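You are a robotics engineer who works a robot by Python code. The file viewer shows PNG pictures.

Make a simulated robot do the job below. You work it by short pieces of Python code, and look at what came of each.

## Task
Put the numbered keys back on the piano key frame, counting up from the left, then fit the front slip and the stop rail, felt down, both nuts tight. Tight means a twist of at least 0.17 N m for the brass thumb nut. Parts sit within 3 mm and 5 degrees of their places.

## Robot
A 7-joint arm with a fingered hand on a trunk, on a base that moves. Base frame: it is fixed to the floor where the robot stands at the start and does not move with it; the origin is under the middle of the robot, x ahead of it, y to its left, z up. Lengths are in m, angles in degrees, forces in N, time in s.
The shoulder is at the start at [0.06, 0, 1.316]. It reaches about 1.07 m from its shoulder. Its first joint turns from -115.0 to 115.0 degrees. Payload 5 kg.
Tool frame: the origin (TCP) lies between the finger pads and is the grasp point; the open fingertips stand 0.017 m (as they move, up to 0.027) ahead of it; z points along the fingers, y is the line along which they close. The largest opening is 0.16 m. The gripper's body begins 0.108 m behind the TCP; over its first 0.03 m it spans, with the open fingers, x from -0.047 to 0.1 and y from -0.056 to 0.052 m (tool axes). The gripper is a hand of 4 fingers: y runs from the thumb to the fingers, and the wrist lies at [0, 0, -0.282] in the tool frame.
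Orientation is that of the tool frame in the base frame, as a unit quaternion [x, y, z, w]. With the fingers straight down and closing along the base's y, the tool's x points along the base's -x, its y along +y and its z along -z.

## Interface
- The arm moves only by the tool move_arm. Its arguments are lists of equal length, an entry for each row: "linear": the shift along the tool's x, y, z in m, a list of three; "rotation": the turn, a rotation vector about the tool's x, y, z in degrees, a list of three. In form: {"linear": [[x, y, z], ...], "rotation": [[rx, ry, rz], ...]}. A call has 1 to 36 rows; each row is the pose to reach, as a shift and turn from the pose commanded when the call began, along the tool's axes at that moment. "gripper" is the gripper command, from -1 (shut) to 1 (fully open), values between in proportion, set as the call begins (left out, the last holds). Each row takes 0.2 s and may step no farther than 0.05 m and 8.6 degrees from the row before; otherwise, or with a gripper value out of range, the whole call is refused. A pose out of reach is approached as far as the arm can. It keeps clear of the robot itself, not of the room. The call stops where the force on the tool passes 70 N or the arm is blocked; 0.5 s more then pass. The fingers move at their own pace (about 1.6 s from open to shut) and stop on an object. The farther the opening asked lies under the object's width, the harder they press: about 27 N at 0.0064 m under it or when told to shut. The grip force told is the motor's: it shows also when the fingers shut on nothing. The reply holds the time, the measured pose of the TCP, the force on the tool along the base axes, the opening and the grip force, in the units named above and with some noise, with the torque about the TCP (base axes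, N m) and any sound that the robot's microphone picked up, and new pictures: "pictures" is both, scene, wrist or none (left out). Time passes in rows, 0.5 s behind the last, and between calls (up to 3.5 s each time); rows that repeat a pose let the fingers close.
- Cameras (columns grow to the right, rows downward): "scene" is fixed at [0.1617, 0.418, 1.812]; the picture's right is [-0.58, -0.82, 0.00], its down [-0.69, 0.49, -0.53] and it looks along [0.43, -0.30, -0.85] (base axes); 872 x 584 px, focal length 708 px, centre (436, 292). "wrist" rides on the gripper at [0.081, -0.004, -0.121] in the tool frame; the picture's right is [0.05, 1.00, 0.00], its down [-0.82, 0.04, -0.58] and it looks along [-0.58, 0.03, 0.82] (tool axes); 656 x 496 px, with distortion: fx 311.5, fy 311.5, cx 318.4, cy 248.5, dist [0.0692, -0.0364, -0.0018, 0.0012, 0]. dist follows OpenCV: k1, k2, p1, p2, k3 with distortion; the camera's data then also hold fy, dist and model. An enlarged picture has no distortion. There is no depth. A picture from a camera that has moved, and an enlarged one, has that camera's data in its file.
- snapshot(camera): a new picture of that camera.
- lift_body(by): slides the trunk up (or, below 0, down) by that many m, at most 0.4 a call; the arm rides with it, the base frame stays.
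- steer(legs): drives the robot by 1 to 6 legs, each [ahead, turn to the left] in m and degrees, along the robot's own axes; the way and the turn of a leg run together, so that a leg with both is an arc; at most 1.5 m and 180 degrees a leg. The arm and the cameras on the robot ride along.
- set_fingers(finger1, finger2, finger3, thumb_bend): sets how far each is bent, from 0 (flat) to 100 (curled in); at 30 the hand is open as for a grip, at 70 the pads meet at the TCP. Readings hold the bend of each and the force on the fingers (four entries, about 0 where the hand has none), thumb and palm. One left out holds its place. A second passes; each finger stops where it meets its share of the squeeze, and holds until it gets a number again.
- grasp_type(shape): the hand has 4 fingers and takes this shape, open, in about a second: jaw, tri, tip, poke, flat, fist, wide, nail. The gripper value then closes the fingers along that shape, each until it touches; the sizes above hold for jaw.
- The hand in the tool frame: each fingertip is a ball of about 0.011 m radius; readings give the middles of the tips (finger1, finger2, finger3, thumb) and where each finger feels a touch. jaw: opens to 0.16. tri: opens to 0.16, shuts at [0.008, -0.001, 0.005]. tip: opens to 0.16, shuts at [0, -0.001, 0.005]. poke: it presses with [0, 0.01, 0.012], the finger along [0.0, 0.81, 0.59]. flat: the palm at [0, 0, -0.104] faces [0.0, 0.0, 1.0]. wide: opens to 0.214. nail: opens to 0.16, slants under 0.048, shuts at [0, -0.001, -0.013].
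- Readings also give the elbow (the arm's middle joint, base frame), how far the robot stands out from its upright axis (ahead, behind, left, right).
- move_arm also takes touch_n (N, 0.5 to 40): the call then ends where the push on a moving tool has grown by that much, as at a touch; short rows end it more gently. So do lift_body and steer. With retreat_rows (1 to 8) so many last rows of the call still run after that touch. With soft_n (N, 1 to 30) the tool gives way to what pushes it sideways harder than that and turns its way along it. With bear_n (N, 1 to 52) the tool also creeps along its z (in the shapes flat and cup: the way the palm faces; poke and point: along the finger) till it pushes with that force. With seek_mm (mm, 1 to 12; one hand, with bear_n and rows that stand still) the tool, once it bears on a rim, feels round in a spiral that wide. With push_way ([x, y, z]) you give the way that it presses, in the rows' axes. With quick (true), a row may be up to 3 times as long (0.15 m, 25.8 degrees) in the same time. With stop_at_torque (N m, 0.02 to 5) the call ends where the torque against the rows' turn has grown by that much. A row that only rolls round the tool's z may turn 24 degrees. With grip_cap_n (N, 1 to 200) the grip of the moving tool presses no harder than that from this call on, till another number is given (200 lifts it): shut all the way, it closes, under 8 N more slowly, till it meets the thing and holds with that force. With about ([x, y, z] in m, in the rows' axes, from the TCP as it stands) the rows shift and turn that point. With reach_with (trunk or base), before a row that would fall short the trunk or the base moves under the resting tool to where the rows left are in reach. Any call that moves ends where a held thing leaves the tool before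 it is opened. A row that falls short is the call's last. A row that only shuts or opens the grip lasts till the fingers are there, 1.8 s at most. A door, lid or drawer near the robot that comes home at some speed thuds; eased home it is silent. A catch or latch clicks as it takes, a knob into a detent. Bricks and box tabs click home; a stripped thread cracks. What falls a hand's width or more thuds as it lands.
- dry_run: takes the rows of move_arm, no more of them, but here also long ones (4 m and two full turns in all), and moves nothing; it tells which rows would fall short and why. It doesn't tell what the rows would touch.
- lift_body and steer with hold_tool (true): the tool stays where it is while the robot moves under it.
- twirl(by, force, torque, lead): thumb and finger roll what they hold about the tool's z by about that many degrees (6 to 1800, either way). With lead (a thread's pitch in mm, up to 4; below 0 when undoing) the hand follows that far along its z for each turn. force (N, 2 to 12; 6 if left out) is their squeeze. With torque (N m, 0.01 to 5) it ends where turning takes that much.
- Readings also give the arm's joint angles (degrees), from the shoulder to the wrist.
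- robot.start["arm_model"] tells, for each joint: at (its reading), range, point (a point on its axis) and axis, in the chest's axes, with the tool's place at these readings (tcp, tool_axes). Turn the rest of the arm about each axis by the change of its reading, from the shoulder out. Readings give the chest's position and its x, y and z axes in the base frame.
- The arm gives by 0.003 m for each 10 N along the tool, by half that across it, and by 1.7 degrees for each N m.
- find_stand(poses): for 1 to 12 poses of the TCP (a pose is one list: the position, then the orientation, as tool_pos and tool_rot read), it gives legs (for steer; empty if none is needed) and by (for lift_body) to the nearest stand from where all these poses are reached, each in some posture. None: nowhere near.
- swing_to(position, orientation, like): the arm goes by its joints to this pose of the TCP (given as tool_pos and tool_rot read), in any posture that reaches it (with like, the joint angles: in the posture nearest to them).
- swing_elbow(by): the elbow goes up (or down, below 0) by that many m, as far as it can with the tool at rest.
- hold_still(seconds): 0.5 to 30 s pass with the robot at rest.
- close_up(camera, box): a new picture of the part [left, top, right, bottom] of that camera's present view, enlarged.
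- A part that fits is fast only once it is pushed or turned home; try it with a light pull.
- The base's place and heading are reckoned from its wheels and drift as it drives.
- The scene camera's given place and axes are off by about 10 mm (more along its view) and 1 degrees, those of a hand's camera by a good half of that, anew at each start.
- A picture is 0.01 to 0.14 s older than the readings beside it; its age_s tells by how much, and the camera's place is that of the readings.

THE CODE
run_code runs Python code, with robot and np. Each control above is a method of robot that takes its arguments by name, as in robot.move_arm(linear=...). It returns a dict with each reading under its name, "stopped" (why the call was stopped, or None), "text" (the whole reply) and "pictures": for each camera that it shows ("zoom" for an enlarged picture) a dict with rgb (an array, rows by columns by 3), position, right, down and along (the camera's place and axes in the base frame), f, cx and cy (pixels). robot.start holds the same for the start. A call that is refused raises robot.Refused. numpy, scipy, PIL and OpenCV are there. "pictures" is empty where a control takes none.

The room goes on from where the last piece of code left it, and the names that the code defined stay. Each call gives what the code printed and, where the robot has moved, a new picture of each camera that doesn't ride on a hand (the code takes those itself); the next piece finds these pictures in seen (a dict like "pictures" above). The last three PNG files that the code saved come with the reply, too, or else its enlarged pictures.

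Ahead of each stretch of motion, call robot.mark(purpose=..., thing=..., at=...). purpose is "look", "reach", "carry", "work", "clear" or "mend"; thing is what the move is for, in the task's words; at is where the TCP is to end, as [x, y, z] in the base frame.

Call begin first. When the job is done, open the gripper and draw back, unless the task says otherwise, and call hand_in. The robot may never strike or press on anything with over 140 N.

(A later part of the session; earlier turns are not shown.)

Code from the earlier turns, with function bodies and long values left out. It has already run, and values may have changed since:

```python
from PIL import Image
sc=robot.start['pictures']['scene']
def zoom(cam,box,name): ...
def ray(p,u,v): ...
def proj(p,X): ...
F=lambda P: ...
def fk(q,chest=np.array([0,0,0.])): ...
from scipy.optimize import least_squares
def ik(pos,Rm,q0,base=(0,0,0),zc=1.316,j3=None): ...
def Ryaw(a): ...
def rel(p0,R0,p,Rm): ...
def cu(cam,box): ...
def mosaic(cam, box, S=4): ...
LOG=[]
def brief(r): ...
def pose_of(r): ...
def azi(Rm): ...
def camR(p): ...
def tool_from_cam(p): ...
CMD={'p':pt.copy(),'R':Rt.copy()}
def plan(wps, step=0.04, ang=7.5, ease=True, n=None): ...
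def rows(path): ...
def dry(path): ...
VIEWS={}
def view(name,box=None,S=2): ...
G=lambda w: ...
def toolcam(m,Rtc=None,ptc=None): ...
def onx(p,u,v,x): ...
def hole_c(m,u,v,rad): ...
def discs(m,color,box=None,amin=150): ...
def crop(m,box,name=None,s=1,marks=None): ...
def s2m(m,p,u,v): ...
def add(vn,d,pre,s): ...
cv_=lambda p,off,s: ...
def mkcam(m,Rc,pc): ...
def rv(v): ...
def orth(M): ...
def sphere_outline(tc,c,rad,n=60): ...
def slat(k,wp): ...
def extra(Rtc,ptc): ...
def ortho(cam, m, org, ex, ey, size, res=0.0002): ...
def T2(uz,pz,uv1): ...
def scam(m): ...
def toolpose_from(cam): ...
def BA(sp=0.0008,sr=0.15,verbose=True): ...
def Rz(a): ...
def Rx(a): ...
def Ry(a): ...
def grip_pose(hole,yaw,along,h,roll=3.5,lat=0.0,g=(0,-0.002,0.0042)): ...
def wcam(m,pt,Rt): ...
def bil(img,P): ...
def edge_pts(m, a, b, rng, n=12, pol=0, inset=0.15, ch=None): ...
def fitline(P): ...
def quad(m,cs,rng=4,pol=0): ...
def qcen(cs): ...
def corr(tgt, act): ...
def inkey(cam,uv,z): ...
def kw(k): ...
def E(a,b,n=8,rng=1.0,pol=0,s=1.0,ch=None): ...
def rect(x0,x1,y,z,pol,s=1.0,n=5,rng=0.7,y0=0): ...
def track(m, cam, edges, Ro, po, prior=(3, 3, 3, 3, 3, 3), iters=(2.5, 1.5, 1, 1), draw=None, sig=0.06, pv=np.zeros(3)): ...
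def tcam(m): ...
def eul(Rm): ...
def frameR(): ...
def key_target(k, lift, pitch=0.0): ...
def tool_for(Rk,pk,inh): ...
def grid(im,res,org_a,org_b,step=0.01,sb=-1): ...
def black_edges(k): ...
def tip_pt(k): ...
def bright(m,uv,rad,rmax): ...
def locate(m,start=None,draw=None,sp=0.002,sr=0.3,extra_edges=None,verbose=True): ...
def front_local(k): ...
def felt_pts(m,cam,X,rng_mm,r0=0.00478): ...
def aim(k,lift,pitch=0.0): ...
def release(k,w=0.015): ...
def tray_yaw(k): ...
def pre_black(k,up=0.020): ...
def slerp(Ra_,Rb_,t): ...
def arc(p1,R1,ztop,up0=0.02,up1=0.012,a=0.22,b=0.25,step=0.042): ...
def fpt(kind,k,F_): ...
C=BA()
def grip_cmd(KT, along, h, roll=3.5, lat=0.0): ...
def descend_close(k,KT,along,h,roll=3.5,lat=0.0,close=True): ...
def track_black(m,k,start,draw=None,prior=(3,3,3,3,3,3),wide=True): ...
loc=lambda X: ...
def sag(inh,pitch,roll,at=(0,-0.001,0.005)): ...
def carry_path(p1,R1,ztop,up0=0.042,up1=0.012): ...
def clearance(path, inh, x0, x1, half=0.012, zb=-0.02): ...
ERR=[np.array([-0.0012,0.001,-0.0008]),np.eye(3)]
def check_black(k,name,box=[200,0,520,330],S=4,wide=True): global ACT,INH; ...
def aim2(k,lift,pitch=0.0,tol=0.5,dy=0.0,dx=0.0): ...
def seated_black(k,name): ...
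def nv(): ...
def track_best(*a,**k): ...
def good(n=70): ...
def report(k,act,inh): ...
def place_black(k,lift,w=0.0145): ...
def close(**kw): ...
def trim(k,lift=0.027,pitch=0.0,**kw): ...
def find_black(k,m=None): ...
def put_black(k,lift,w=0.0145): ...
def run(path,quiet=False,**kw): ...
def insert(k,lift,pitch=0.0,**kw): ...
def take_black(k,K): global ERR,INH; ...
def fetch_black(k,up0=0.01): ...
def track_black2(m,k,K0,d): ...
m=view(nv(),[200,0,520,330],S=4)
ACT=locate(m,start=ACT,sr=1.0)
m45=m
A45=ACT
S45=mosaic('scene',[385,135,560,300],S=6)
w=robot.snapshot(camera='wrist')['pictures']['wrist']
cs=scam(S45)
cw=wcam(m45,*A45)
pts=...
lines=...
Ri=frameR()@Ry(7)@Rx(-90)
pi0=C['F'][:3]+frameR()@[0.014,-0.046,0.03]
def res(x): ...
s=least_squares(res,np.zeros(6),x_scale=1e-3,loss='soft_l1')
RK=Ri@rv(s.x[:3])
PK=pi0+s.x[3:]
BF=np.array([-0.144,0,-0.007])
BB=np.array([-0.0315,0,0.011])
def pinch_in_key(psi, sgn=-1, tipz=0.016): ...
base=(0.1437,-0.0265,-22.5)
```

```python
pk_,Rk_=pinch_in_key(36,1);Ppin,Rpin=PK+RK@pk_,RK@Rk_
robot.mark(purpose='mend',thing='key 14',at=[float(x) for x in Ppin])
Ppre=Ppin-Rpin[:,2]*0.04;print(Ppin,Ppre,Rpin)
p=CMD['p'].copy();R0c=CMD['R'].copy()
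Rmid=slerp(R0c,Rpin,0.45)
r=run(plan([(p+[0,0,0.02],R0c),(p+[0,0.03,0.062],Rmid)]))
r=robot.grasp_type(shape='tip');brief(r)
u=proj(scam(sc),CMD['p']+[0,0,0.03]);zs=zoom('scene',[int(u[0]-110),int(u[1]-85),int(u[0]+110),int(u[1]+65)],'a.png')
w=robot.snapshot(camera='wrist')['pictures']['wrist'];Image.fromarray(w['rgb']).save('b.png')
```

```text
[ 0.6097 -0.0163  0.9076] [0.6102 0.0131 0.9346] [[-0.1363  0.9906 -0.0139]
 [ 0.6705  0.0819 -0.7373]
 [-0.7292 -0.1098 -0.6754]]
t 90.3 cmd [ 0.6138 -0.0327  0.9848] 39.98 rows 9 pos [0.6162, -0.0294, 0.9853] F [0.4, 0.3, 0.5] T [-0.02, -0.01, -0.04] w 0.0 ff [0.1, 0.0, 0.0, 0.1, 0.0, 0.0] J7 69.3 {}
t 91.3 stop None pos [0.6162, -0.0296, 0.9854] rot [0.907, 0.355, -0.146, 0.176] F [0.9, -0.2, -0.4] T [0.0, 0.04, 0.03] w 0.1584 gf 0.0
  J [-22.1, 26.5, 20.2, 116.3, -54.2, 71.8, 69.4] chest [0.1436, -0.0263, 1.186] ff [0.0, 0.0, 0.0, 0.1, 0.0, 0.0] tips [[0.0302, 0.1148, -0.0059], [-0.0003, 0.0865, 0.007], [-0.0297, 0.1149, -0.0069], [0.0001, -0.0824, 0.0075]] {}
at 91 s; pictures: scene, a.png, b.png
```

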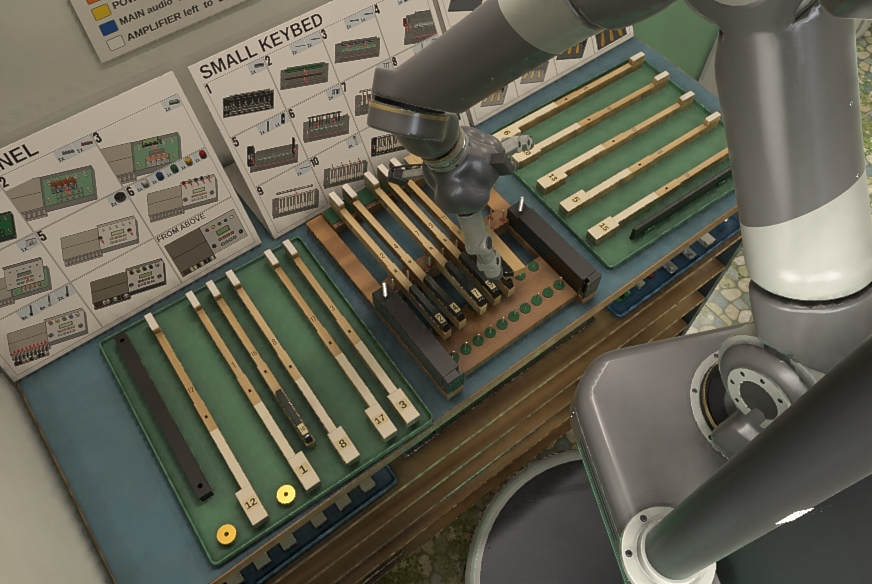

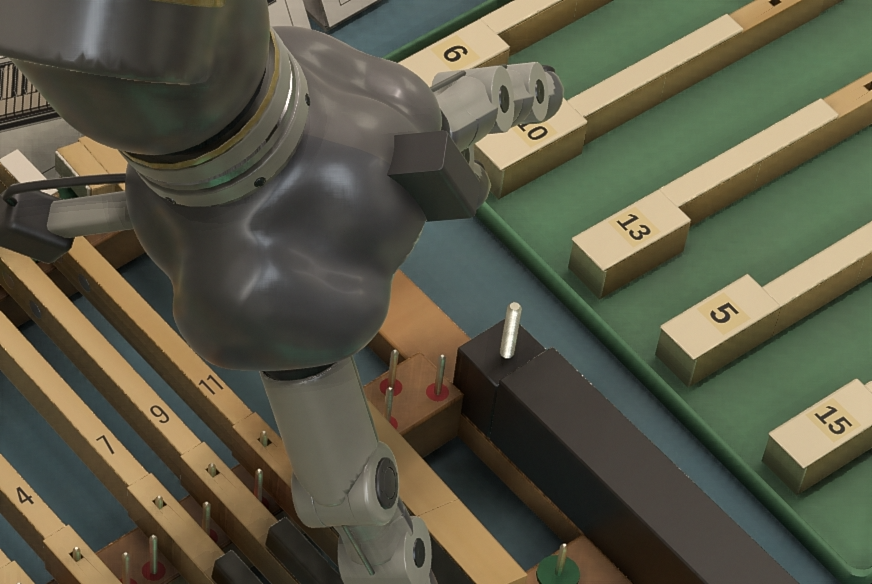

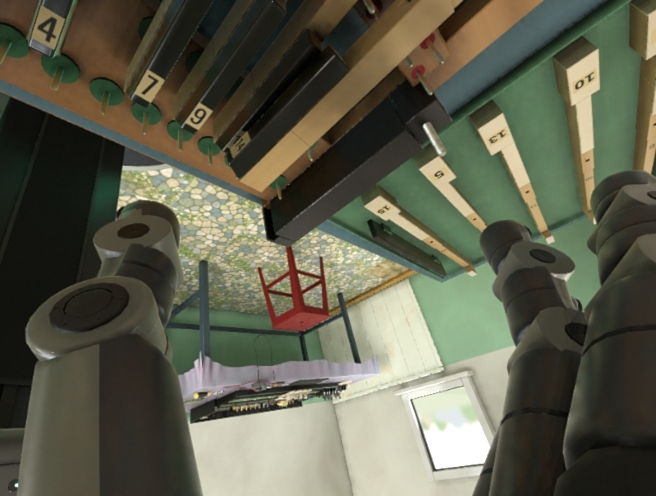

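```python
print(r['bend'],r['text'])
for psi in (36,45,50,55,60):
    pk_,Rk_=pinch_in_key(psi,1);Rt,pt_=key_target(14,0.004)
    a=(PK+RK@pk_,RK@Rk_);b=(pt_+Rt@pk_,Rt@Rk_)
    print(psi,'pick spare',loc(a[0]+a[1]@[0.03,0.115,-0.006]),loc(a[0]+a[1]@[0.03,0.124,-0.013]),'cam',loc(a[0]+a[1]@[0.1,0,-0.108]),'| place spare',loc(b[0]+b[1]@[-0.03,0.115,-0.006]),loc(b[0]+b[1]@[-0.03,0.062,-0.08]),'body',loc(b[0]+b[1]@[-0.05,0.0,-0.108]),'wrist',b[0]+b[1]@[0,0,-0.282])
```

```text
[11.0, 32.0, 11.0, 32.0] time_s: 91.3
tool_pos: [0.6162, -0.0296, 0.9854]
tool_rot: [0.907, 0.355, -0.146, 0.176]
contact_force: [0.9, -0.2, -0.4]
wrist_torque: [0.0, 0.04, 0.03]
grip_width: 0.1584
gripper_force: 0.0
shape: tip
bend: [11.0, 32.0, 11.0, 32.0]
finger forces: [0.0, 0.0, 0.0, 0.1, 0.0, 0.0]
fingertips: [[0.0302, 0.1148, -0.0059], [-0.0003, 0.0865, 0.007], [-0.0297, 0.1149, -0.0069], [0.0001, -0.0824, 0.0075]]
joint angles: [-22.1, 26.5, 20.2, 116.3, -54.2, 71.8, 69.4]
elbow: [0.4051, -0.0379, 1.5192]
trunk travel left (down, up): [-0.796, 0.194]
robot x, y, heading: [0.1428, -0.0255, -22.8]
stands out: [0.571, 0.302, 0.372, 0.345]
chest position: [0.1436, -0.0263, 1.186]
chest axes: [[0.9238, -0.3829, 0.0], [0.3829, 0.9238, -0.0002], [0.0001, 0.0001, 1.0]]
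36 pick spare [42.9  6.8 22. ] [52.1 12.5 25.7] cam [-75.8 123.   52.4] | place spare [  40.8 -105.7   44.5] [ -21.  -149.2   95.2] body [ -83.9 -181.8   96.2] wrist [ 0.5732 -0.2372  1.1194]
45 pick spare [43.5  7.5 27.7] [52.8 12.3 32.2] cam [-72.9 119.5  77. ] | place spare [  41.7 -105.3   38.7] [ -18.9 -157.6   82. ] body [ -81.  -191.5   77.8] wrist [ 0.579  -0.2726  1.0894]
50 pick spare [43.9  7.5 31. ] [53.3 11.8 35.8] cam [-71.2 115.9  90.3] | place spare [  42.2 -104.6   35.6] [ -17.6 -161.3   74.2] body [ -79.3 -195.6   67. ] wrist [ 0.5825 -0.2901  1.0705]
55 pick spare [44.3  7.2 34.2] [53.7 11.  39.3] cam [-69.5 111.2 103.3] | place spare [  42.7 -103.7   32.5] [ -16.3 -164.3   66.1] body [ -77.5 -198.7   55.9] wrist [ 0.5863 -0.3058  1.0501]
60 pick spare [44.6  6.6 37.3] [54.1  9.9 42.7] cam [-67.8 105.3 115.7] | place spare [  43.2 -102.5   29.5] [ -15.  -166.6   57.7] body [ -75.7 -200.9   44.6] wrist [ 0.5901 -0.3197  1.0284]
at 91 s; pictures: none, as the robot has not moved
```

```python
PSI=53
pk_,Rk_=pinch_in_key(PSI,1);Ppin,Rpin=PK+RK@pk_,RK@Rk_
Ppre=Ppin-Rpin[:,2]*0.035-np.array([0.001,0.002,0])
path=plan([(Ppre+[0,0,0.015],slerp(CMD['R'],Rpin,0.8)),(Ppre,Rpin)]);dry(path)
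Rt,pt_=key_target(14,0.045);Pb,Rb_=pt_+Rt@pk_,Rt@Rk_
full=path+[(Ppin,Rpin)]+[((1-t)*(Ppin+[0,0,0.04])+t*Pb,slerp(Rpin,Rb_,t)) for t in np.linspace(0,1,12)]+[(Pb-[0,0,0.04],Rb_)]
dry(full)
r=run(path,gripper=G(0.104));print(r['fingertips'],r['bend'],r['joint angles'])
m=view(nv(),[100,0,580,360],S=3);Image.fromarray(m['rgb']).save('a.png')
u=proj(scam(sc),Ppin);zs=zoom('scene',[int(u[0]-80),int(u[1]-60),int(u[0]+80),int(u[1]+50)],'b.png')
```

```text
9 every row is in reach
fingertips at the last pose, as now bent (base frame): [[0.722, 0.035, 0.919], [0.698, 0.0, 0.925], [0.73, -0.016, 0.949], [0.531, -0.014, 0.943]]
23 every row is in reach
fingertips at the last pose, as now bent (base frame): [[0.714, -0.057, 0.937], [0.692, -0.065, 0.902], [0.723, -0.093, 0.891], [0.526, -0.069, 0.874]]
t 93.6 cmd [ 0.6112 -0.0042  0.9406] 98.38 rows 9 pos [0.6118, -0.0035, 0.9393] F [0.1, 0.3, -0.1] T [0.01, 0.0, -0.02] w 0.1034 ff [0.0, 0.0, 0.1, 0.1, 0.1, 0.0] J7 34.7 {}
[[0.0299, 0.125, -0.0142], [-0.0001, 0.0627, 0.0064], [-0.0298, 0.1212, -0.0118], [-0.0003, -0.0649, 0.0044]] [1.0, 44.0, 3.0, 44.0] [-24.7, 33.3, 25.4, 118.4, -66.5, 70.7, 34.7]
v46 cam-derived tool [ 0.6096 -0.0035  0.9395] diff mm [-1.5926  0.6464 -1.1155] rot diff [ 0.1002 -0.0134 -0.0051] (1105, 1462, 3) 969.7
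at 94 s; pictures: scene, a.png, b.png
```

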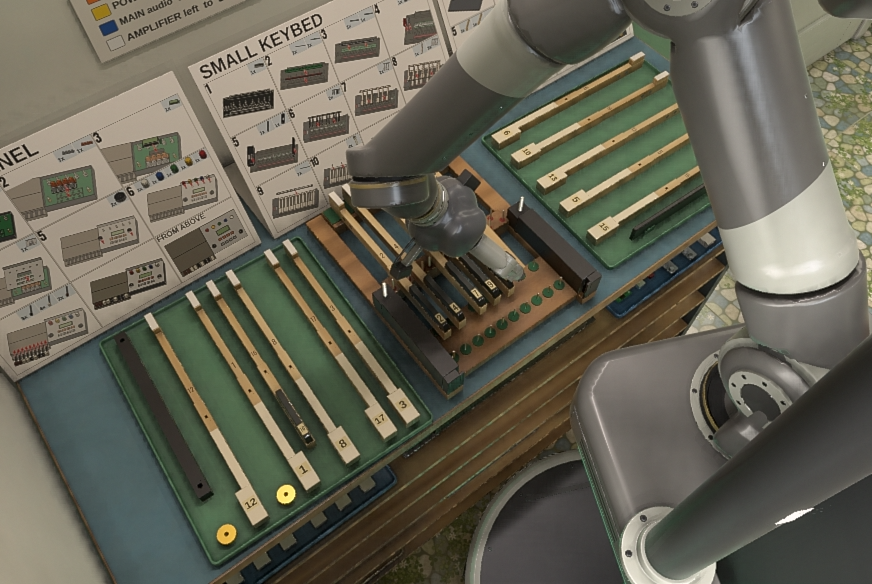

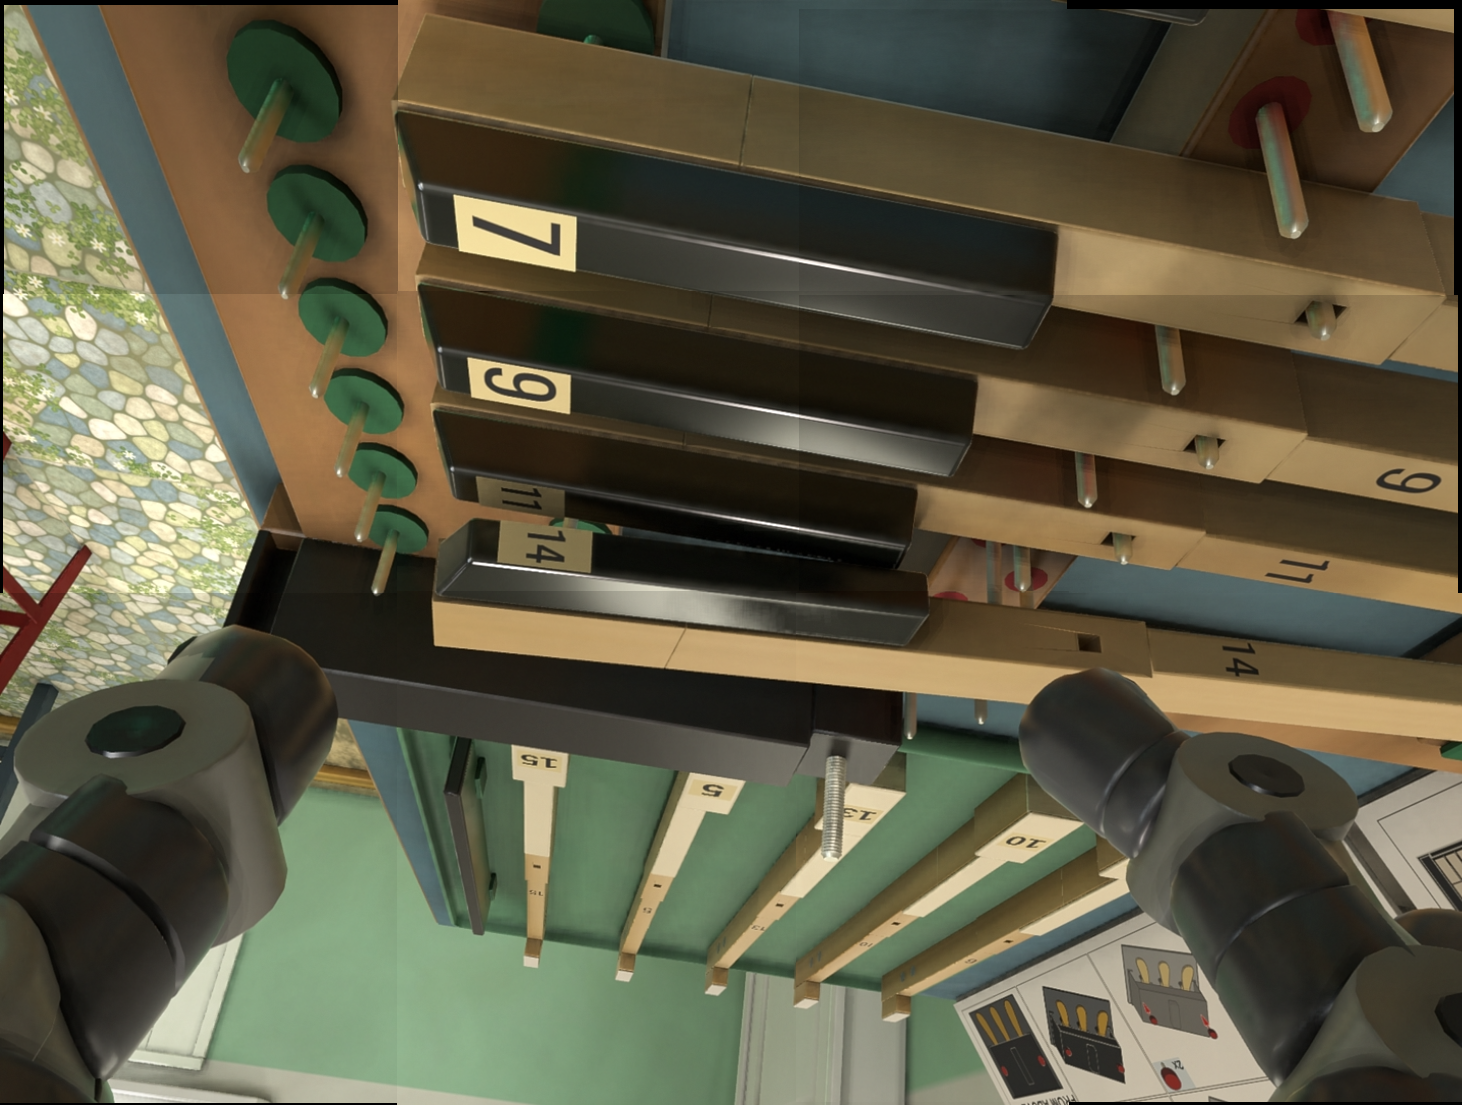

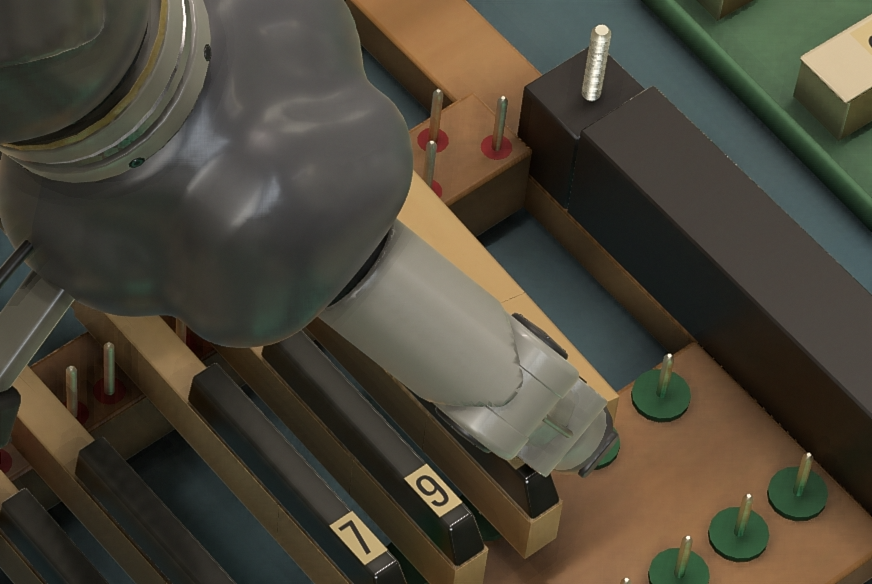

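```python
def side_edges(k=14):
    w=kw(k)/2
    e=rect(2.58,-2.61,2.02,0,0,rng=0.6)+rect(-107.0,-123.15,4.14,12.23,0,1.0,rng=0.7,n=8)
    e+=[E((12,-w,-20),(-130,-w,-20),24,0.8,0),E((12,-w,-0.3),(-38,-w,-0.3),8,0.6,0,2),E((-133,-w,-2),(-133,-w,-19),5,0.8,0),E((14,-w,-1),(14,-w,-19),3,0.8,0,3),E((12,w,0),(-38,w,0),8,0.6,0)]
    return e
d=m['rgb'].copy();pt,Rt=tool_from_cam(m['raw']);tc=tcam(m)
K=track_best(m,tc,side_edges(),Rt.T@RK,Rt.T@(PK-pt),[(x,y,z) for x in(-2,0,2) for y in(-2,0,2) for z in (0,)],prior=(2,1,1,3,3,3),draw=d);print(K[2]);K=K[:2]
print('hole by tool',loc(pt+Rt@K[1]),eul(RK.T@Rt@K[0]))
def pinch_in_key(psi,sgn=1,tipz=0.0054):
    y=(BB-BF)/np.linalg.norm(BB-BF)*sgn
    dn=np.array([0,0,-1.]);dn-=y*(dn@y);dn/=np.linalg.norm(dn)
    z=np.cos(np.radians(psi))*dn+np.sin(np.radians(psi))*np.array([0,1.,0]);x=np.cross(y,z)
    Rm=np.c_[x,y,z]@Rx(-0.9);return (BB+BF)/2-Rm@[0,-0.001,tipz],Rm
PSI=55;pk_,Rk_=pinch_in_key(PSI)
Pc=CMD['p']+CMD['R']@(K[1]+K[0]@pk_);Rc=CMD['R']@K[0]@Rk_;print(Pc,CMD['R'].T@(Pc-CMD['p']),eul(CMD['R'].T@Rc))
for t in [(0,0.0627,0.0064),(0,-0.0649,0.0044),(0.03,0.125,-0.0142)]: print(loc(pt+Rt@(K[1]+K[0]@(pk_+Rk_@t))),(pk_+Rk_@t)*1e3)
Image.fromarray(d[400:800,300:]).save('a.png')
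```

```text
{'inl': 0.9021739130434783, 'n': 92, 'sd': array([0.09, 0.14, 0.07, 0.06, 0.05, 0.08]), 'd': array([-0.02, -0.03, -0.02,  0.01,  0.01, -0.02])}
hole by tool [ 15.3 -47.9  28.9] [0.2244 0.8523 0.5548]
[ 0.6101 -0.0261  0.9022] [0.0006 0.0014 0.0442] [0.0447 2.2027 0.4035]
[ -7.5 -33.   33.6] [-24.8423  -0.0006  12.0656]
[-134.1  -38.1   48.9] [-150.8548    0.0031   -8.099 ]
[53.1  6.  31. ] [30.5104 -0.4673 58.3421]
at 94 s; pictures: a.png
```

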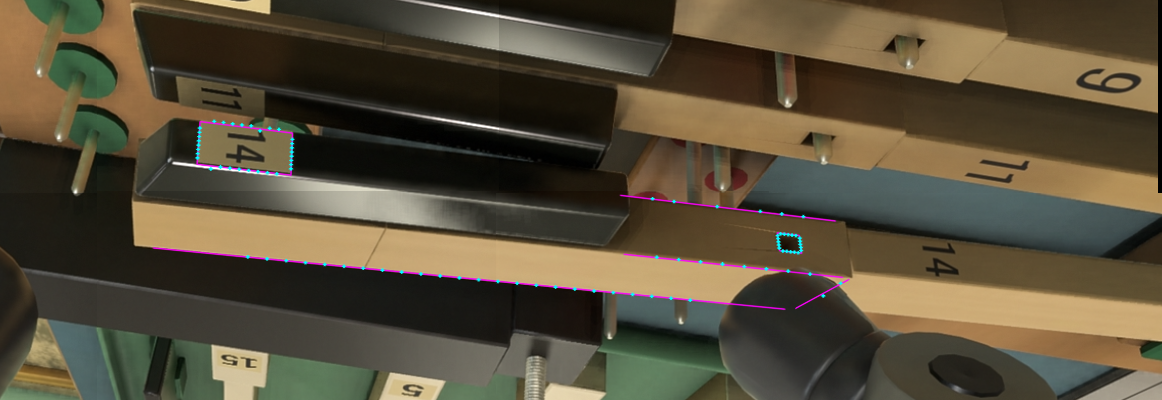

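```python
p=CMD['p'].copy();R0c=CMD['R'].copy();z=Rc[:,2]
Kw=(CMD['p']+CMD['R']@K[1],CMD['R']@K[0])
r=run([(Pc-z*0.026,Rc),(Pc-z*0.010,Rc),(Pc-z*0.003,Rc),(Pc,Rc)],touch_n=3);print(r['fingertips'],r.get('touch'))
m=view(nv(),[140,120,520,330],S=4);d=m['rgb'].copy();tc=tcam(m)
K=track_best(m,tc,side_edges(),CMD['R'].T@Kw[1],CMD['R'].T@(Kw[0]-CMD['p']),[(x,y,0) for x in(-1.5,0,1.5) for y in(-1.5,0,1.5)],prior=(2,1,1,3,3,3),draw=d);print(K[2]);K=K[:2]
for t in r['fingertips']: print((K[0].T@(np.array(t)-K[1])*1e3).round(1))
Image.fromarray(d).save('a.png')
```

```text
t 95.8 cmd [ 0.6101 -0.0261  0.9022] 97.61 rows 4 pos [0.6122, -0.0238, 0.9017] F [-0.8, 0.0, -0.8] T [0.01, 0.02, -0.02] w 0.104 ff [0.0, 0.0, 0.0, 0.0, 0.0, 0.1] J7 38.3 {}
[[0.0299, 0.125, -0.0142], [-0.0001, 0.0627, 0.0064], [-0.03, 0.122, -0.0123], [-0.0003, -0.0649, 0.0044]] None
v47 cam-derived tool [ 0.6108 -0.0244  0.9015] diff mm [ 0.6539  1.7284 -0.7066] rot diff [0.2832 0.0559 0.0525] (859, 1529, 3) 1275.3
{'inl': 0.7468354430379747, 'n': 79, 'sd': array([0.07, 0.06, 0.03, 0.03, 0.05, 0.06]), 'd': array([ 0.02, -0.01, -0.01, -0.  , -0.03,  0.05])}
[30.9  1.4 57.1]
[-24.2   1.4  10.5]
[ 36.3 -31.6   7.2]
[-150.1    0.6  -10.5]
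at 96 s; pictures: scene, a.png
```

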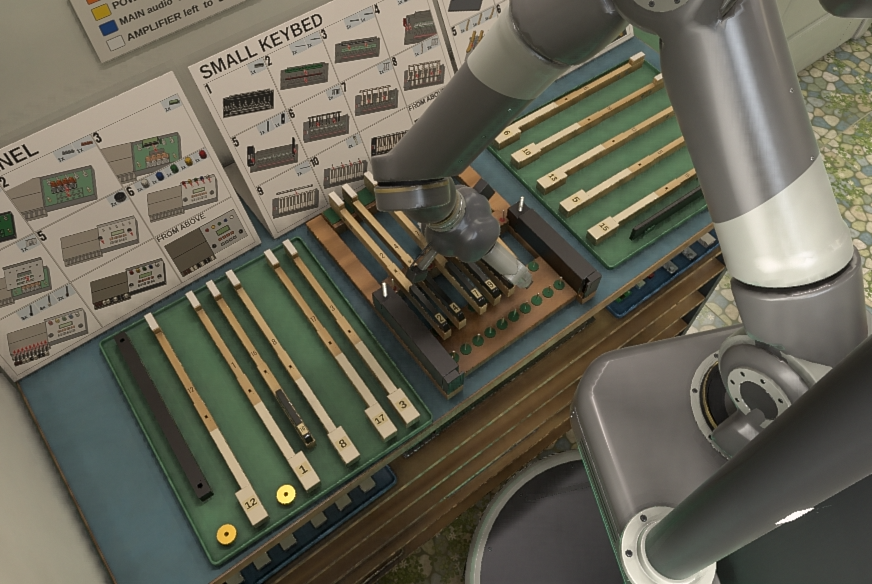

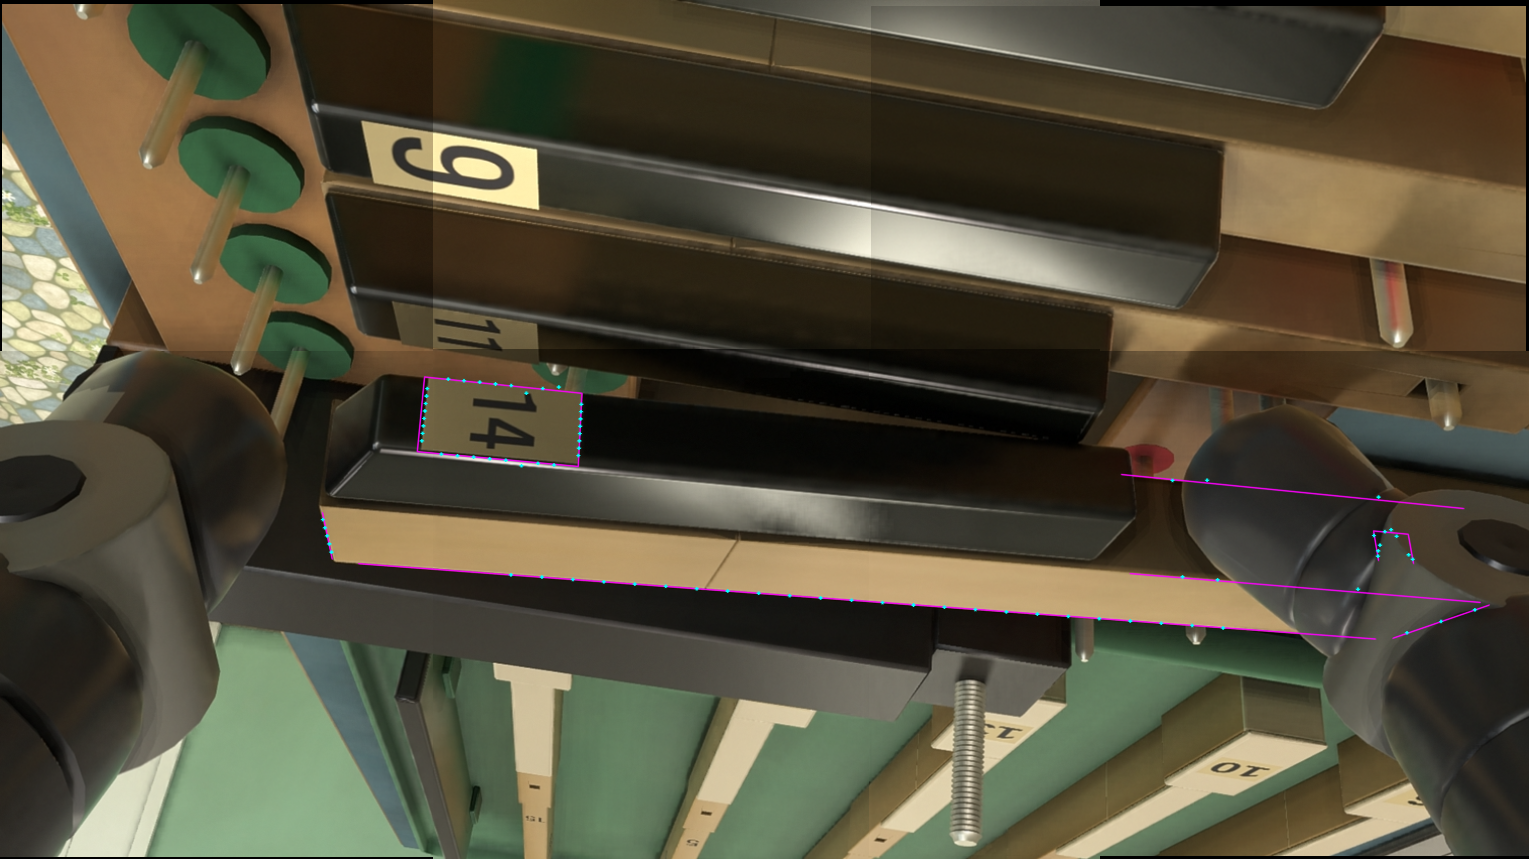

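```python
r=run([(CMD['p'],CMD['R'])]*3,gripper=-1,grip_cap_n=15);print(r['fingertips'],r.get('touch'),r['gripper_force'])
def side_edges2(k=14):
    w=kw(k)/2
    return rect(-107.0,-123.15,4.14,12.23,0,1.0,rng=0.7,n=8)+[E((-20,-w,-20),(-140,-w,-20),24,0.8,0),E((-35,-w,-0.1),(-135,-w,-0.1),16,0.6,0,2),E((-133,-w,-2),(-133,-w,-19),5,0.8,0)]
m=view(nv(),[140,120,520,330],S=4);d=m['rgb'].copy();tc=tcam(m)
K=track_best(m,tc,side_edges2(),*K,[(x,y,z) for x in(-1.5,0,1.5) for y,z in((0,0),(0,-1.5),(-1.5,0),(1.5,0))],prior=(3,1,1,3,3,3),draw=d);print(K[2]);K=K[:2]
for t in [r['fingertips'][1],r['fingertips'][3]]+[t for t in r['touch'] if t]: print((K[0].T@(np.array(t)-K[1])*1e3).round(1))
Image.fromarray(d).save('a.png')
```

```text
t 97.5 cmd [ 0.6101 -0.0261  0.9022] 97.61 rows 3 pos [0.6128, -0.0231, 0.9038] F [1.5, 0.3, 4.4] T [0.22, -0.5, -0.01] w 0.0858 ff [4.9, 15.0, 0.0, 0.0, 13.8, 0.0] J7 38.7 {'mean force': [0.12, 0.13, 0.51]}
[[0.0307, 0.1121, -0.0047], [0.0008, 0.0525, 0.0061], [-0.0303, 0.1111, -0.0029], [-0.0002, -0.0582, 0.0044]] [[0.0342, 0.1127, 0.0027], [-0.0003, 0.0451, 0.0069], None, [-0.0014, -0.0484, 0.004]] 14.7
v48 cam-derived tool [ 0.6122 -0.0236  0.9025] diff mm [2.1097 2.4729 0.3499] rot diff [ 0.4669 -0.5474  0.2435] (859, 1529, 3) 1275.3
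{'inl': 0.8266666666666667, 'n': 75, 'sd': array([0.08, 0.13, 0.05, 0.03, 0.14, 0.42]), 'd': array([-0.02,  0.03,  0.01, -0.  ,  0.03, -0.08])}
[-33.8   0.2  13.7]
[-142.6    0.1   -6.8]
[20.2 16.1 53.5]
[-40.8   0.4  11. ]
[-132.8   -1.1   -5.7]
at 97 s; pictures: scene, a.png
```

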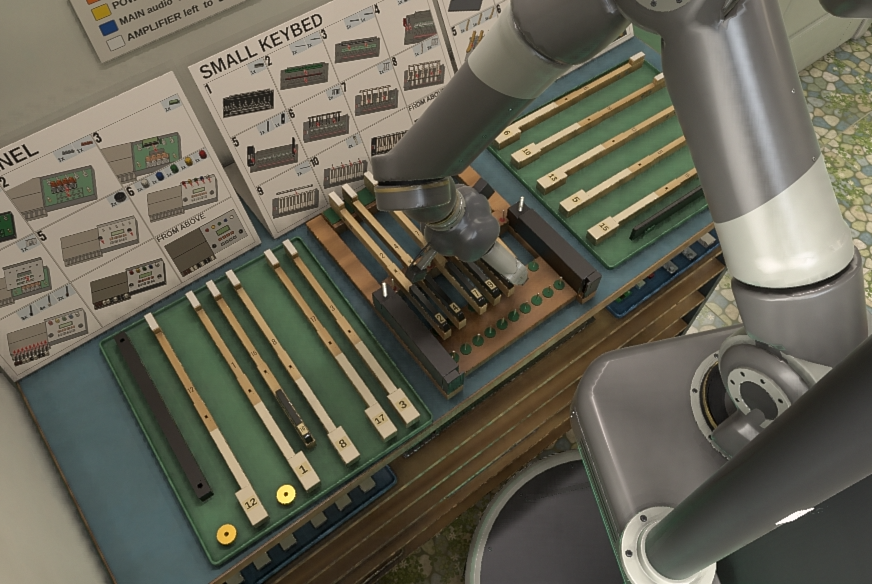

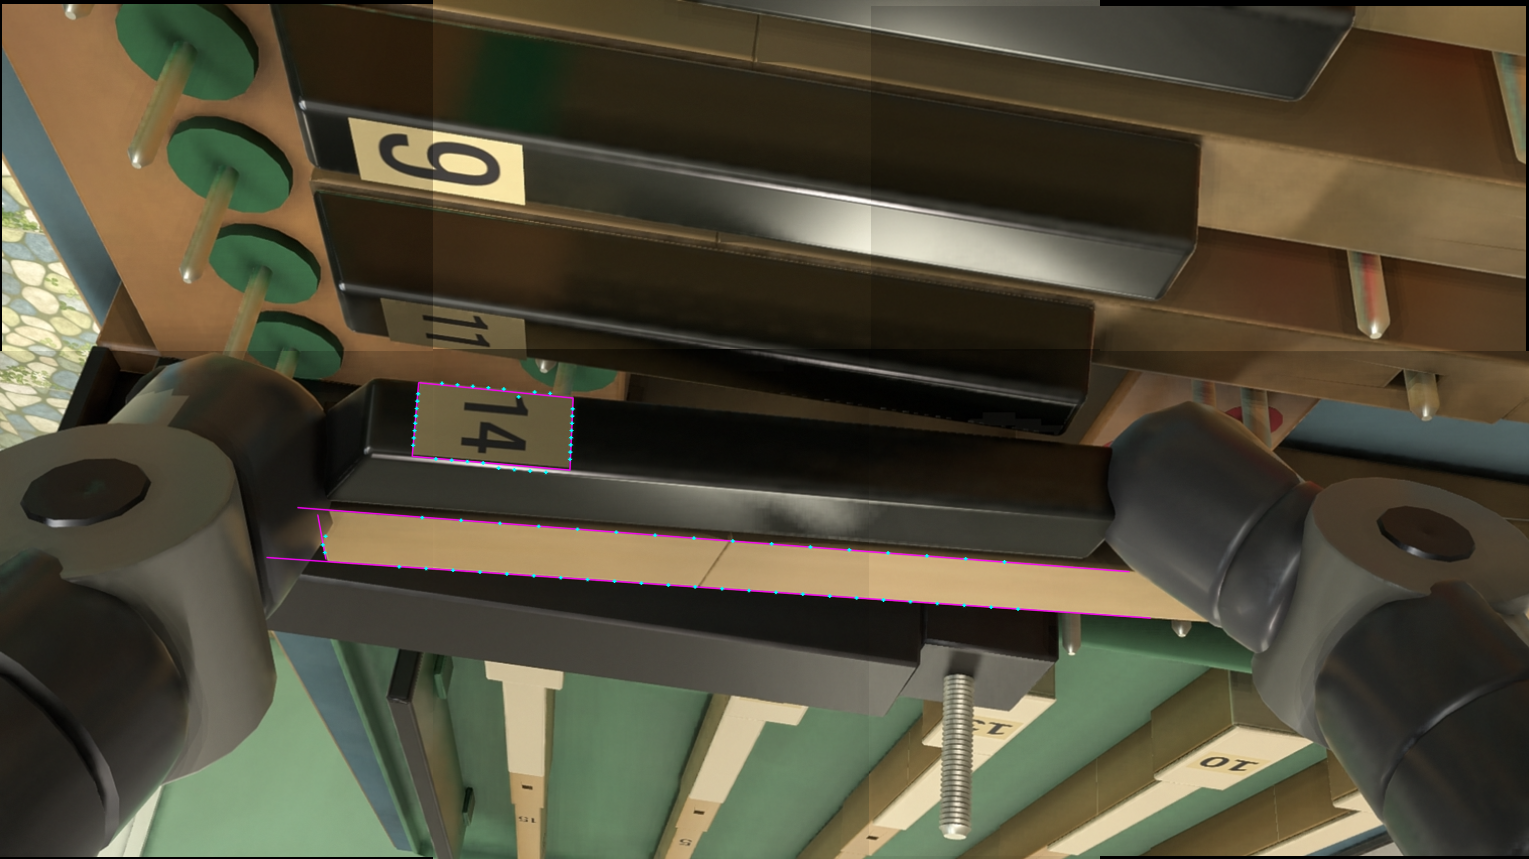

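```python
print(r['bend'])
r=robot.set_fingers(finger1=0,finger2=46,finger3=0,thumb_bend=46);brief(r);print(r['bend'])
m=view(nv(),[140,120,520,330],S=4);d=m['rgb'].copy();tc=tcam(m)
def side_edges3(k=14):
    w=kw(k)/2
    return side_edges2(k)+[E((-43.3,-3.5,12.0),(-43.3,3.5,12.0),5,0.8,0,2),E((-45,4.2,12.0),(-100,4.2,12.0),8,0.5,0,3)]
K=track_best(m,tc,side_edges2(),*K,[(x,y,z) for x in(-1.5,0,1.5) for y,z in((0,0),(0,-1.5),(-1.5,0),(1.5,0))],prior=(3,1,1,3,3,3),draw=d);print(K[2]);K=K[:2]
for t in [r['fingertips'][1],r['fingertips'][3]]: print((K[0].T@(np.array(t)-K[1])*1e3).round(1))
Image.fromarray(d).save('a.png')
zz=zoom('wrist',[400,200,500,290],'b.png')
```

```text
[11.0, 50.0, 13.0, 48.0]
t 98.8 stop None pos [0.6122, -0.0249, 0.9018] rot [0.649, 0.721, -0.198, 0.142] F [1.2, 0.5, 1.3] T [0.04, -0.12, 0.0] w 0.168 gf 0.6
  J [-22.2, 36.4, 23.6, 120.0, -67.5, 63.2, 38.4] chest [0.1439, -0.0271, 1.1867] ff [1.2, 0.1, 0.1, 0.0, 0.1, 0.1] tips [[0.0302, 0.1188, -0.0088], [0.0003, 0.058, 0.0059], [-0.0299, 0.1142, -0.0051], [0.0002, -0.0631, 0.0047]] {'mean force': [0.23, 0.25, 1.58], 'touch': [[0.0345, 0.1185, -0.0005], None, None, None]}
[7.0, 46.0, 10.0, 45.0]
v49 cam-derived tool [ 0.6109 -0.024   0.9023] diff mm [0.789  2.1035 0.1775] rot diff [ 0.2546 -0.1357  0.1437] (859, 1529, 3) 1275.3
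{'inl': 0.868421052631579, 'n': 76, 'sd': array([0.07, 0.17, 0.06, 0.03, 0.17, 0.48]), 'd': array([ 0.  , -0.02, -0.01,  0.  , -0.01,  0.04])}
[-28.5  -0.5  13.8]
[-147.7    0.7   -7.7]
at 99 s; pictures: scene, a.png, b.png
```

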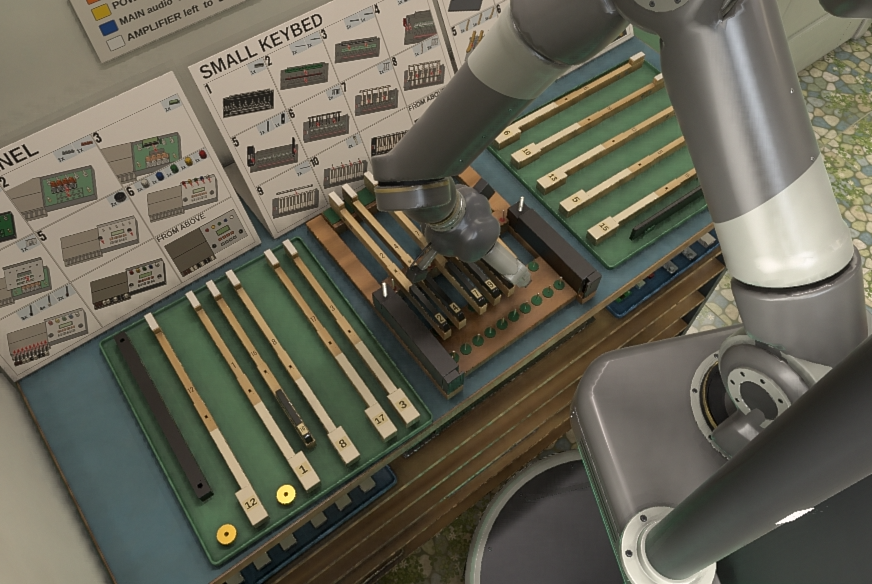

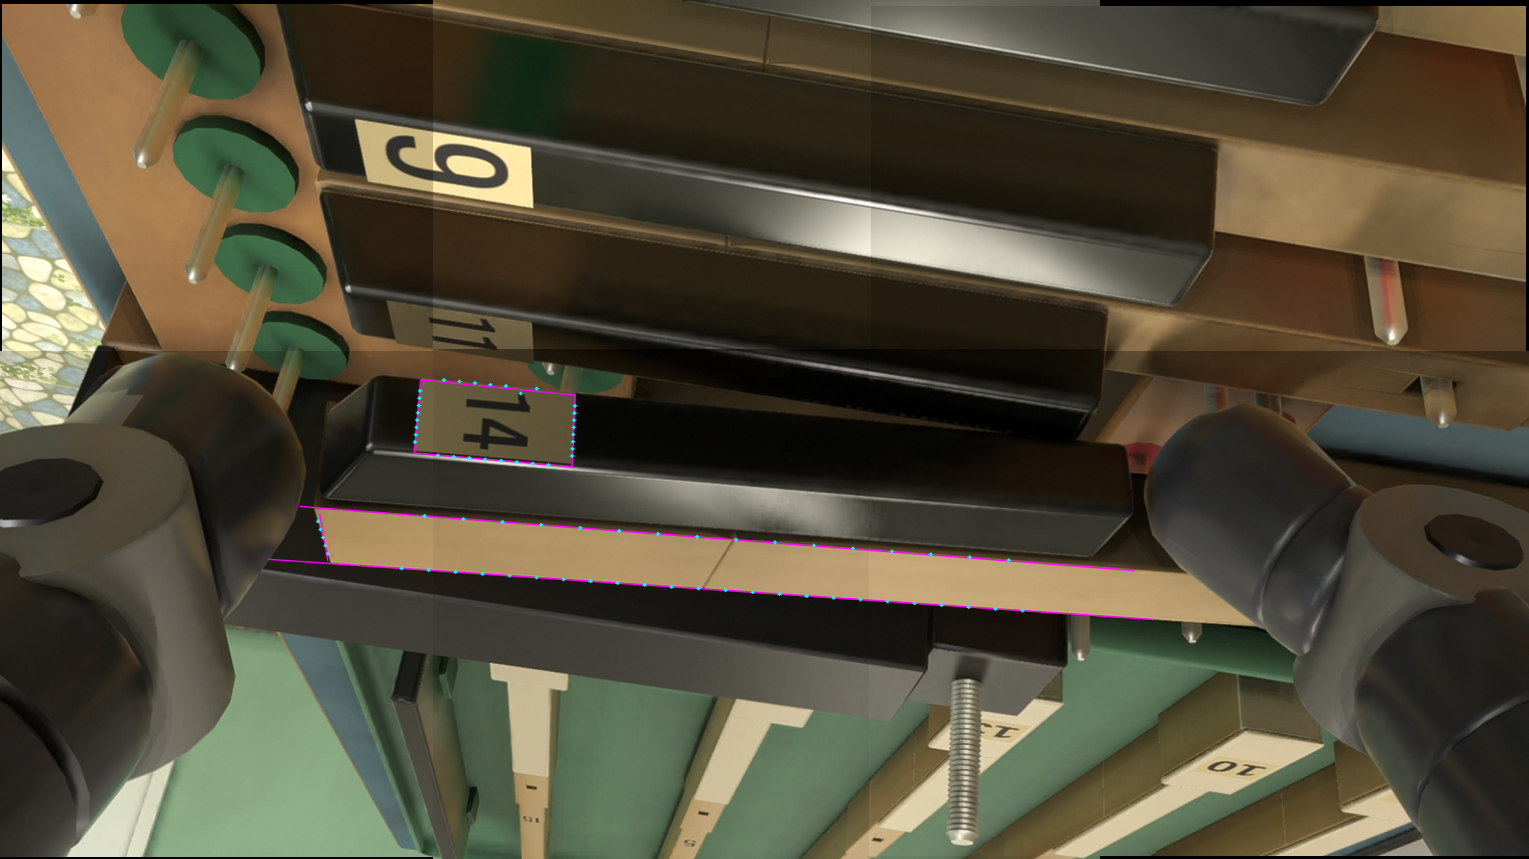

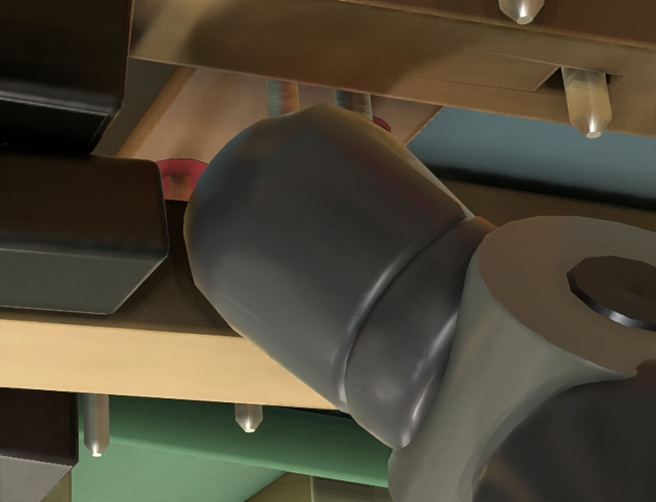

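```python
m46=VIEWS['v46'];t46=tcam(m46);pt,Rt=tool_from_cam(m46['raw'])
K46=track_best(m46,t46,side_edges(),Rt.T@RK,Rt.T@(PK-pt),[(x,y,0) for x in(-2,0,2) for y in(-2,0,2)],prior=(2,1,1,3,3,3))[:2]
def back(cam,K,uv,axis,val):
    o,dd=ray(cam,*uv);o=K[0].T@(o-K[1]);dd=K[0].T@dd;return (o+dd*(val*1e-3-o[axis])/dd[axis])*1e3
for nm,a,b,ax,val in [('back top',(927,582),(929,606),2,11.8),('back side',(927,612),(908,640),1,-4.9),('seam',(685,631),(668,665),1,-6.45),('front side',(468,565),(439,594),1,-4.9),('front',(433,602),(434,643),1,-6.45)]:
    P=edge_pts(m46,a,b,3,n=5);print(nm,np.array([back(t46,K46,p,ax,val) for p in P]).round(2).tolist())
crop(m46,[400,500,960,690],'a.png',2.6)
```

```text
back top [[-42.74, 1.94, 11.8], [-42.73, 1.06, 11.8], [-42.72, 0.18, 11.8], [-42.83, -0.72, 11.8], [-42.86, -1.61, 11.8]]
back side [[-42.41, -4.9, 5.63], [-42.11, -4.9, 3.47]]
seam [[-86.56, -6.45, -15.42]]
front side [[-128.54, -4.9, 10.29], [-129.3, -4.9, 8.13], [-130.09, -4.9, 5.93], [-131.25, -4.9, 4.38], [-131.79, -4.9, 1.54]]
front [[-133.9, -6.45, -2.98], [-133.85, -6.45, -6.02], [-133.81, -6.45, -9.15], [-133.77, -6.45, -12.39], [-133.7, -6.45, -15.73]]
at 99 s; pictures: a.png
```

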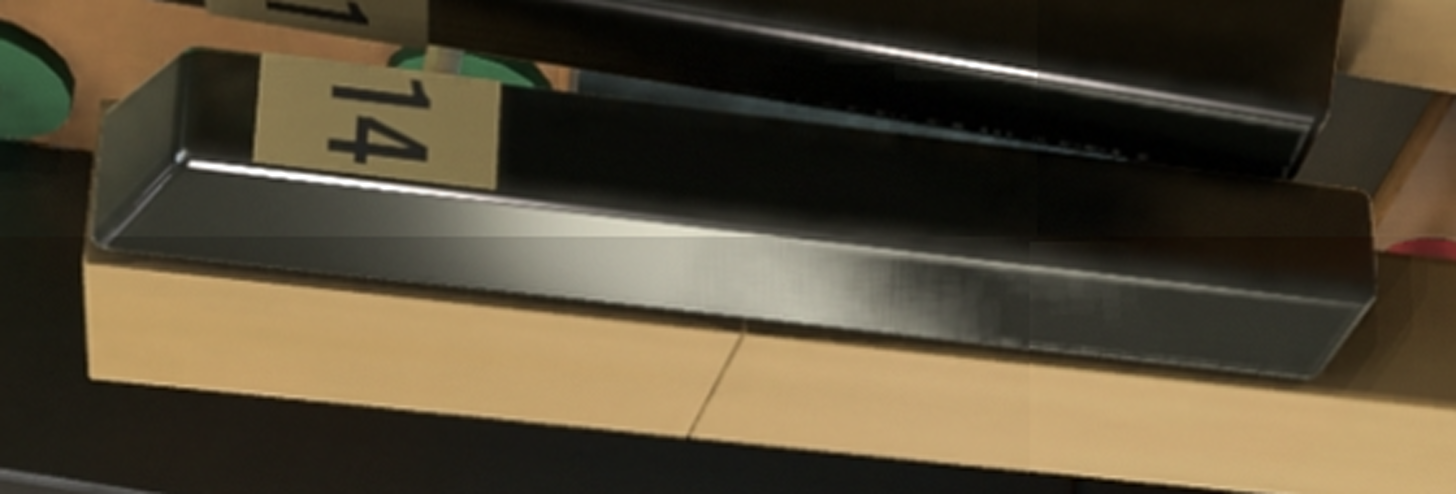

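```python
def side_edges2(k=14):
    w=kw(k)/2
    return rect(-107.0,-123.15,4.14,12.23,0,1.0,rng=0.7,n=8)+[E((-20,-w,-20),(-140,-w,-20),24,0.8,0),E((-35,-w,-0.1),(-135,-w,-0.1),16,0.6,0,3),E((-133.8,-w,-2),(-133.8,-w,-19),6,0.8,0),E((-42.77,3.5,11.8),(-42.77,-3,11.8),6,0.8,0),E((-42.95,-4.9,10),(-41.8,-4.9,1),5,0.6,0,2)]
for nm,tips in (('v46',[(0,0.0627,0.0064),(0,-0.0649,0.0044)]),('v47',[(0,0.0627,0.0064),(0,-0.0649,0.0044)]),('v48',[(0.0008,0.0525,0.0061),(0,-0.0582,0.0044)]),('v49',[(0.0003,0.058,0.0059),(0.0002,-0.0631,0.0047)])):
    mm=VIEWS[nm];st=K46 if nm=='v46' else K
    o=track_best(mm,tcam(mm),side_edges2(),*st,[(x,y,z) for x in(-1,0,1) for y,z in((0,0),(0,-1.5),(0,1.5),(-1.5,0),(1.5,0))],prior=(3,1,1,3,3,3))
    print(nm,o[2],[(o[0].T@(np.array(t)-o[1])*1e3).round(1) for t in tips])
K49=o[:2]
```

```text
v46 {'inl': 0.898876404494382, 'n': 89, 'sd': array([0.08, 0.09, 0.05, 0.02, 0.08, 0.12]), 'd': array([-0., -0., -0.,  0.,  0., -0.])} [array([-31. , -35.3,  37.9]), array([-156.9,  -35.9,   17.1])]
v47 {'inl': 0.8876404494382022, 'n': 89, 'sd': array([0.06, 0.06, 0.03, 0.01, 0.06, 0.09]), 'd': array([ 0.  , -0.01, -0.  ,  0.  , -0.  ,  0.01])} [array([-24.4,   0.6,  12.5]), array([-150.5,   -0.3,   -7. ])]
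v48 {'inl': 0.7471264367816092, 'n': 87, 'sd': array([0.07, 0.12, 0.04, 0.03, 0.07, 0.17]), 'd': array([-0.01,  0.12,  0.04, -0.02,  0.1 , -0.33])} [array([-33.8,   0.4,  13. ]), array([-143. ,   -0.3,   -5.3])]
v49 {'inl': 0.8522727272727273, 'n': 88, 'sd': array([0.06, 0.07, 0.03, 0.01, 0.07, 0.12]), 'd': array([-0.  , -0.01, -0.  ,  0.  , -0.  ,  0.01])} [array([-28.5,   0.3,  11.1]), array([-148.3,    0.3,   -6.6])]
at 99 s; pictures: none, as the robot has not moved
```

```python
r=robot.set_fingers(finger2=56,thumb_bend=56);brief(r);print(r['bend'])
m=view(nv(),[140,120,520,330],S=4);d=m['rgb'].copy();tc=tcam(m)
o=track_best(m,tc,side_edges2(),*K49,[(x,y,z) for x in(-1,0,1) for y,z in((0,0),(0,-1.5),(0,1.5),(-1.5,0),(1.5,0))],prior=(3,1,1,3,3,3),draw=d);K=o[:2];print(o[2])
for t in [r['fingertips'][1],r['fingertips'][3]]+[t for t in r['touch'] if t]: print((K[0].T@(np.array(t)-K[1])*1e3).round(1))
Image.fromarray(d).save('a.png')
```

```text
t 100.0 stop None pos [0.6117, -0.0252, 0.9019] rot [0.649, 0.721, -0.198, 0.142] F [0.0, -0.2, 1.0] T [0.03, -0.08, -0.01] w 0.159 gf 10.1
  J [-22.2, 36.4, 23.6, 120.1, -67.5, 63.2, 38.5] chest [0.1439, -0.0271, 1.1866] ff [0.1, 9.9, 0.0, 0.0, 10.4, 0.0] tips [[0.0303, 0.1215, -0.0115], [-0.0008, 0.0614, 0.0071], [-0.03, 0.1143, -0.0051], [-0.0003, -0.0482, 0.0046]] {'mean force': [0.32, 0.48, 1.52], 'touch': [None, [-0.0002, 0.0538, 0.0061], None, [-0.0004, -0.0389, 0.0065]]}
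[4.0, 45.0, 11.0, 53.0]
v50 cam-derived tool [ 0.6103 -0.0244  0.9024] diff mm [0.1882 1.7442 0.2784] rot diff [ 0.2086 -0.1182  0.1081] (859, 1529, 3) 1275.3
{'inl': 0.921875, 'n': 64, 'sd': array([0.1 , 0.21, 0.08, 0.03, 0.31, 0.78]), 'd': array([-0.04,  0.14,  0.05,  0.01,  0.2 , -0.55])}
[-26.   -4.6  21.3]
[-133.8   -2.8    1.5]
[-33.7  -4.9  20.8]
[-124.4   -1.5    2.3]
at 100 s; pictures: scene, a.png
```

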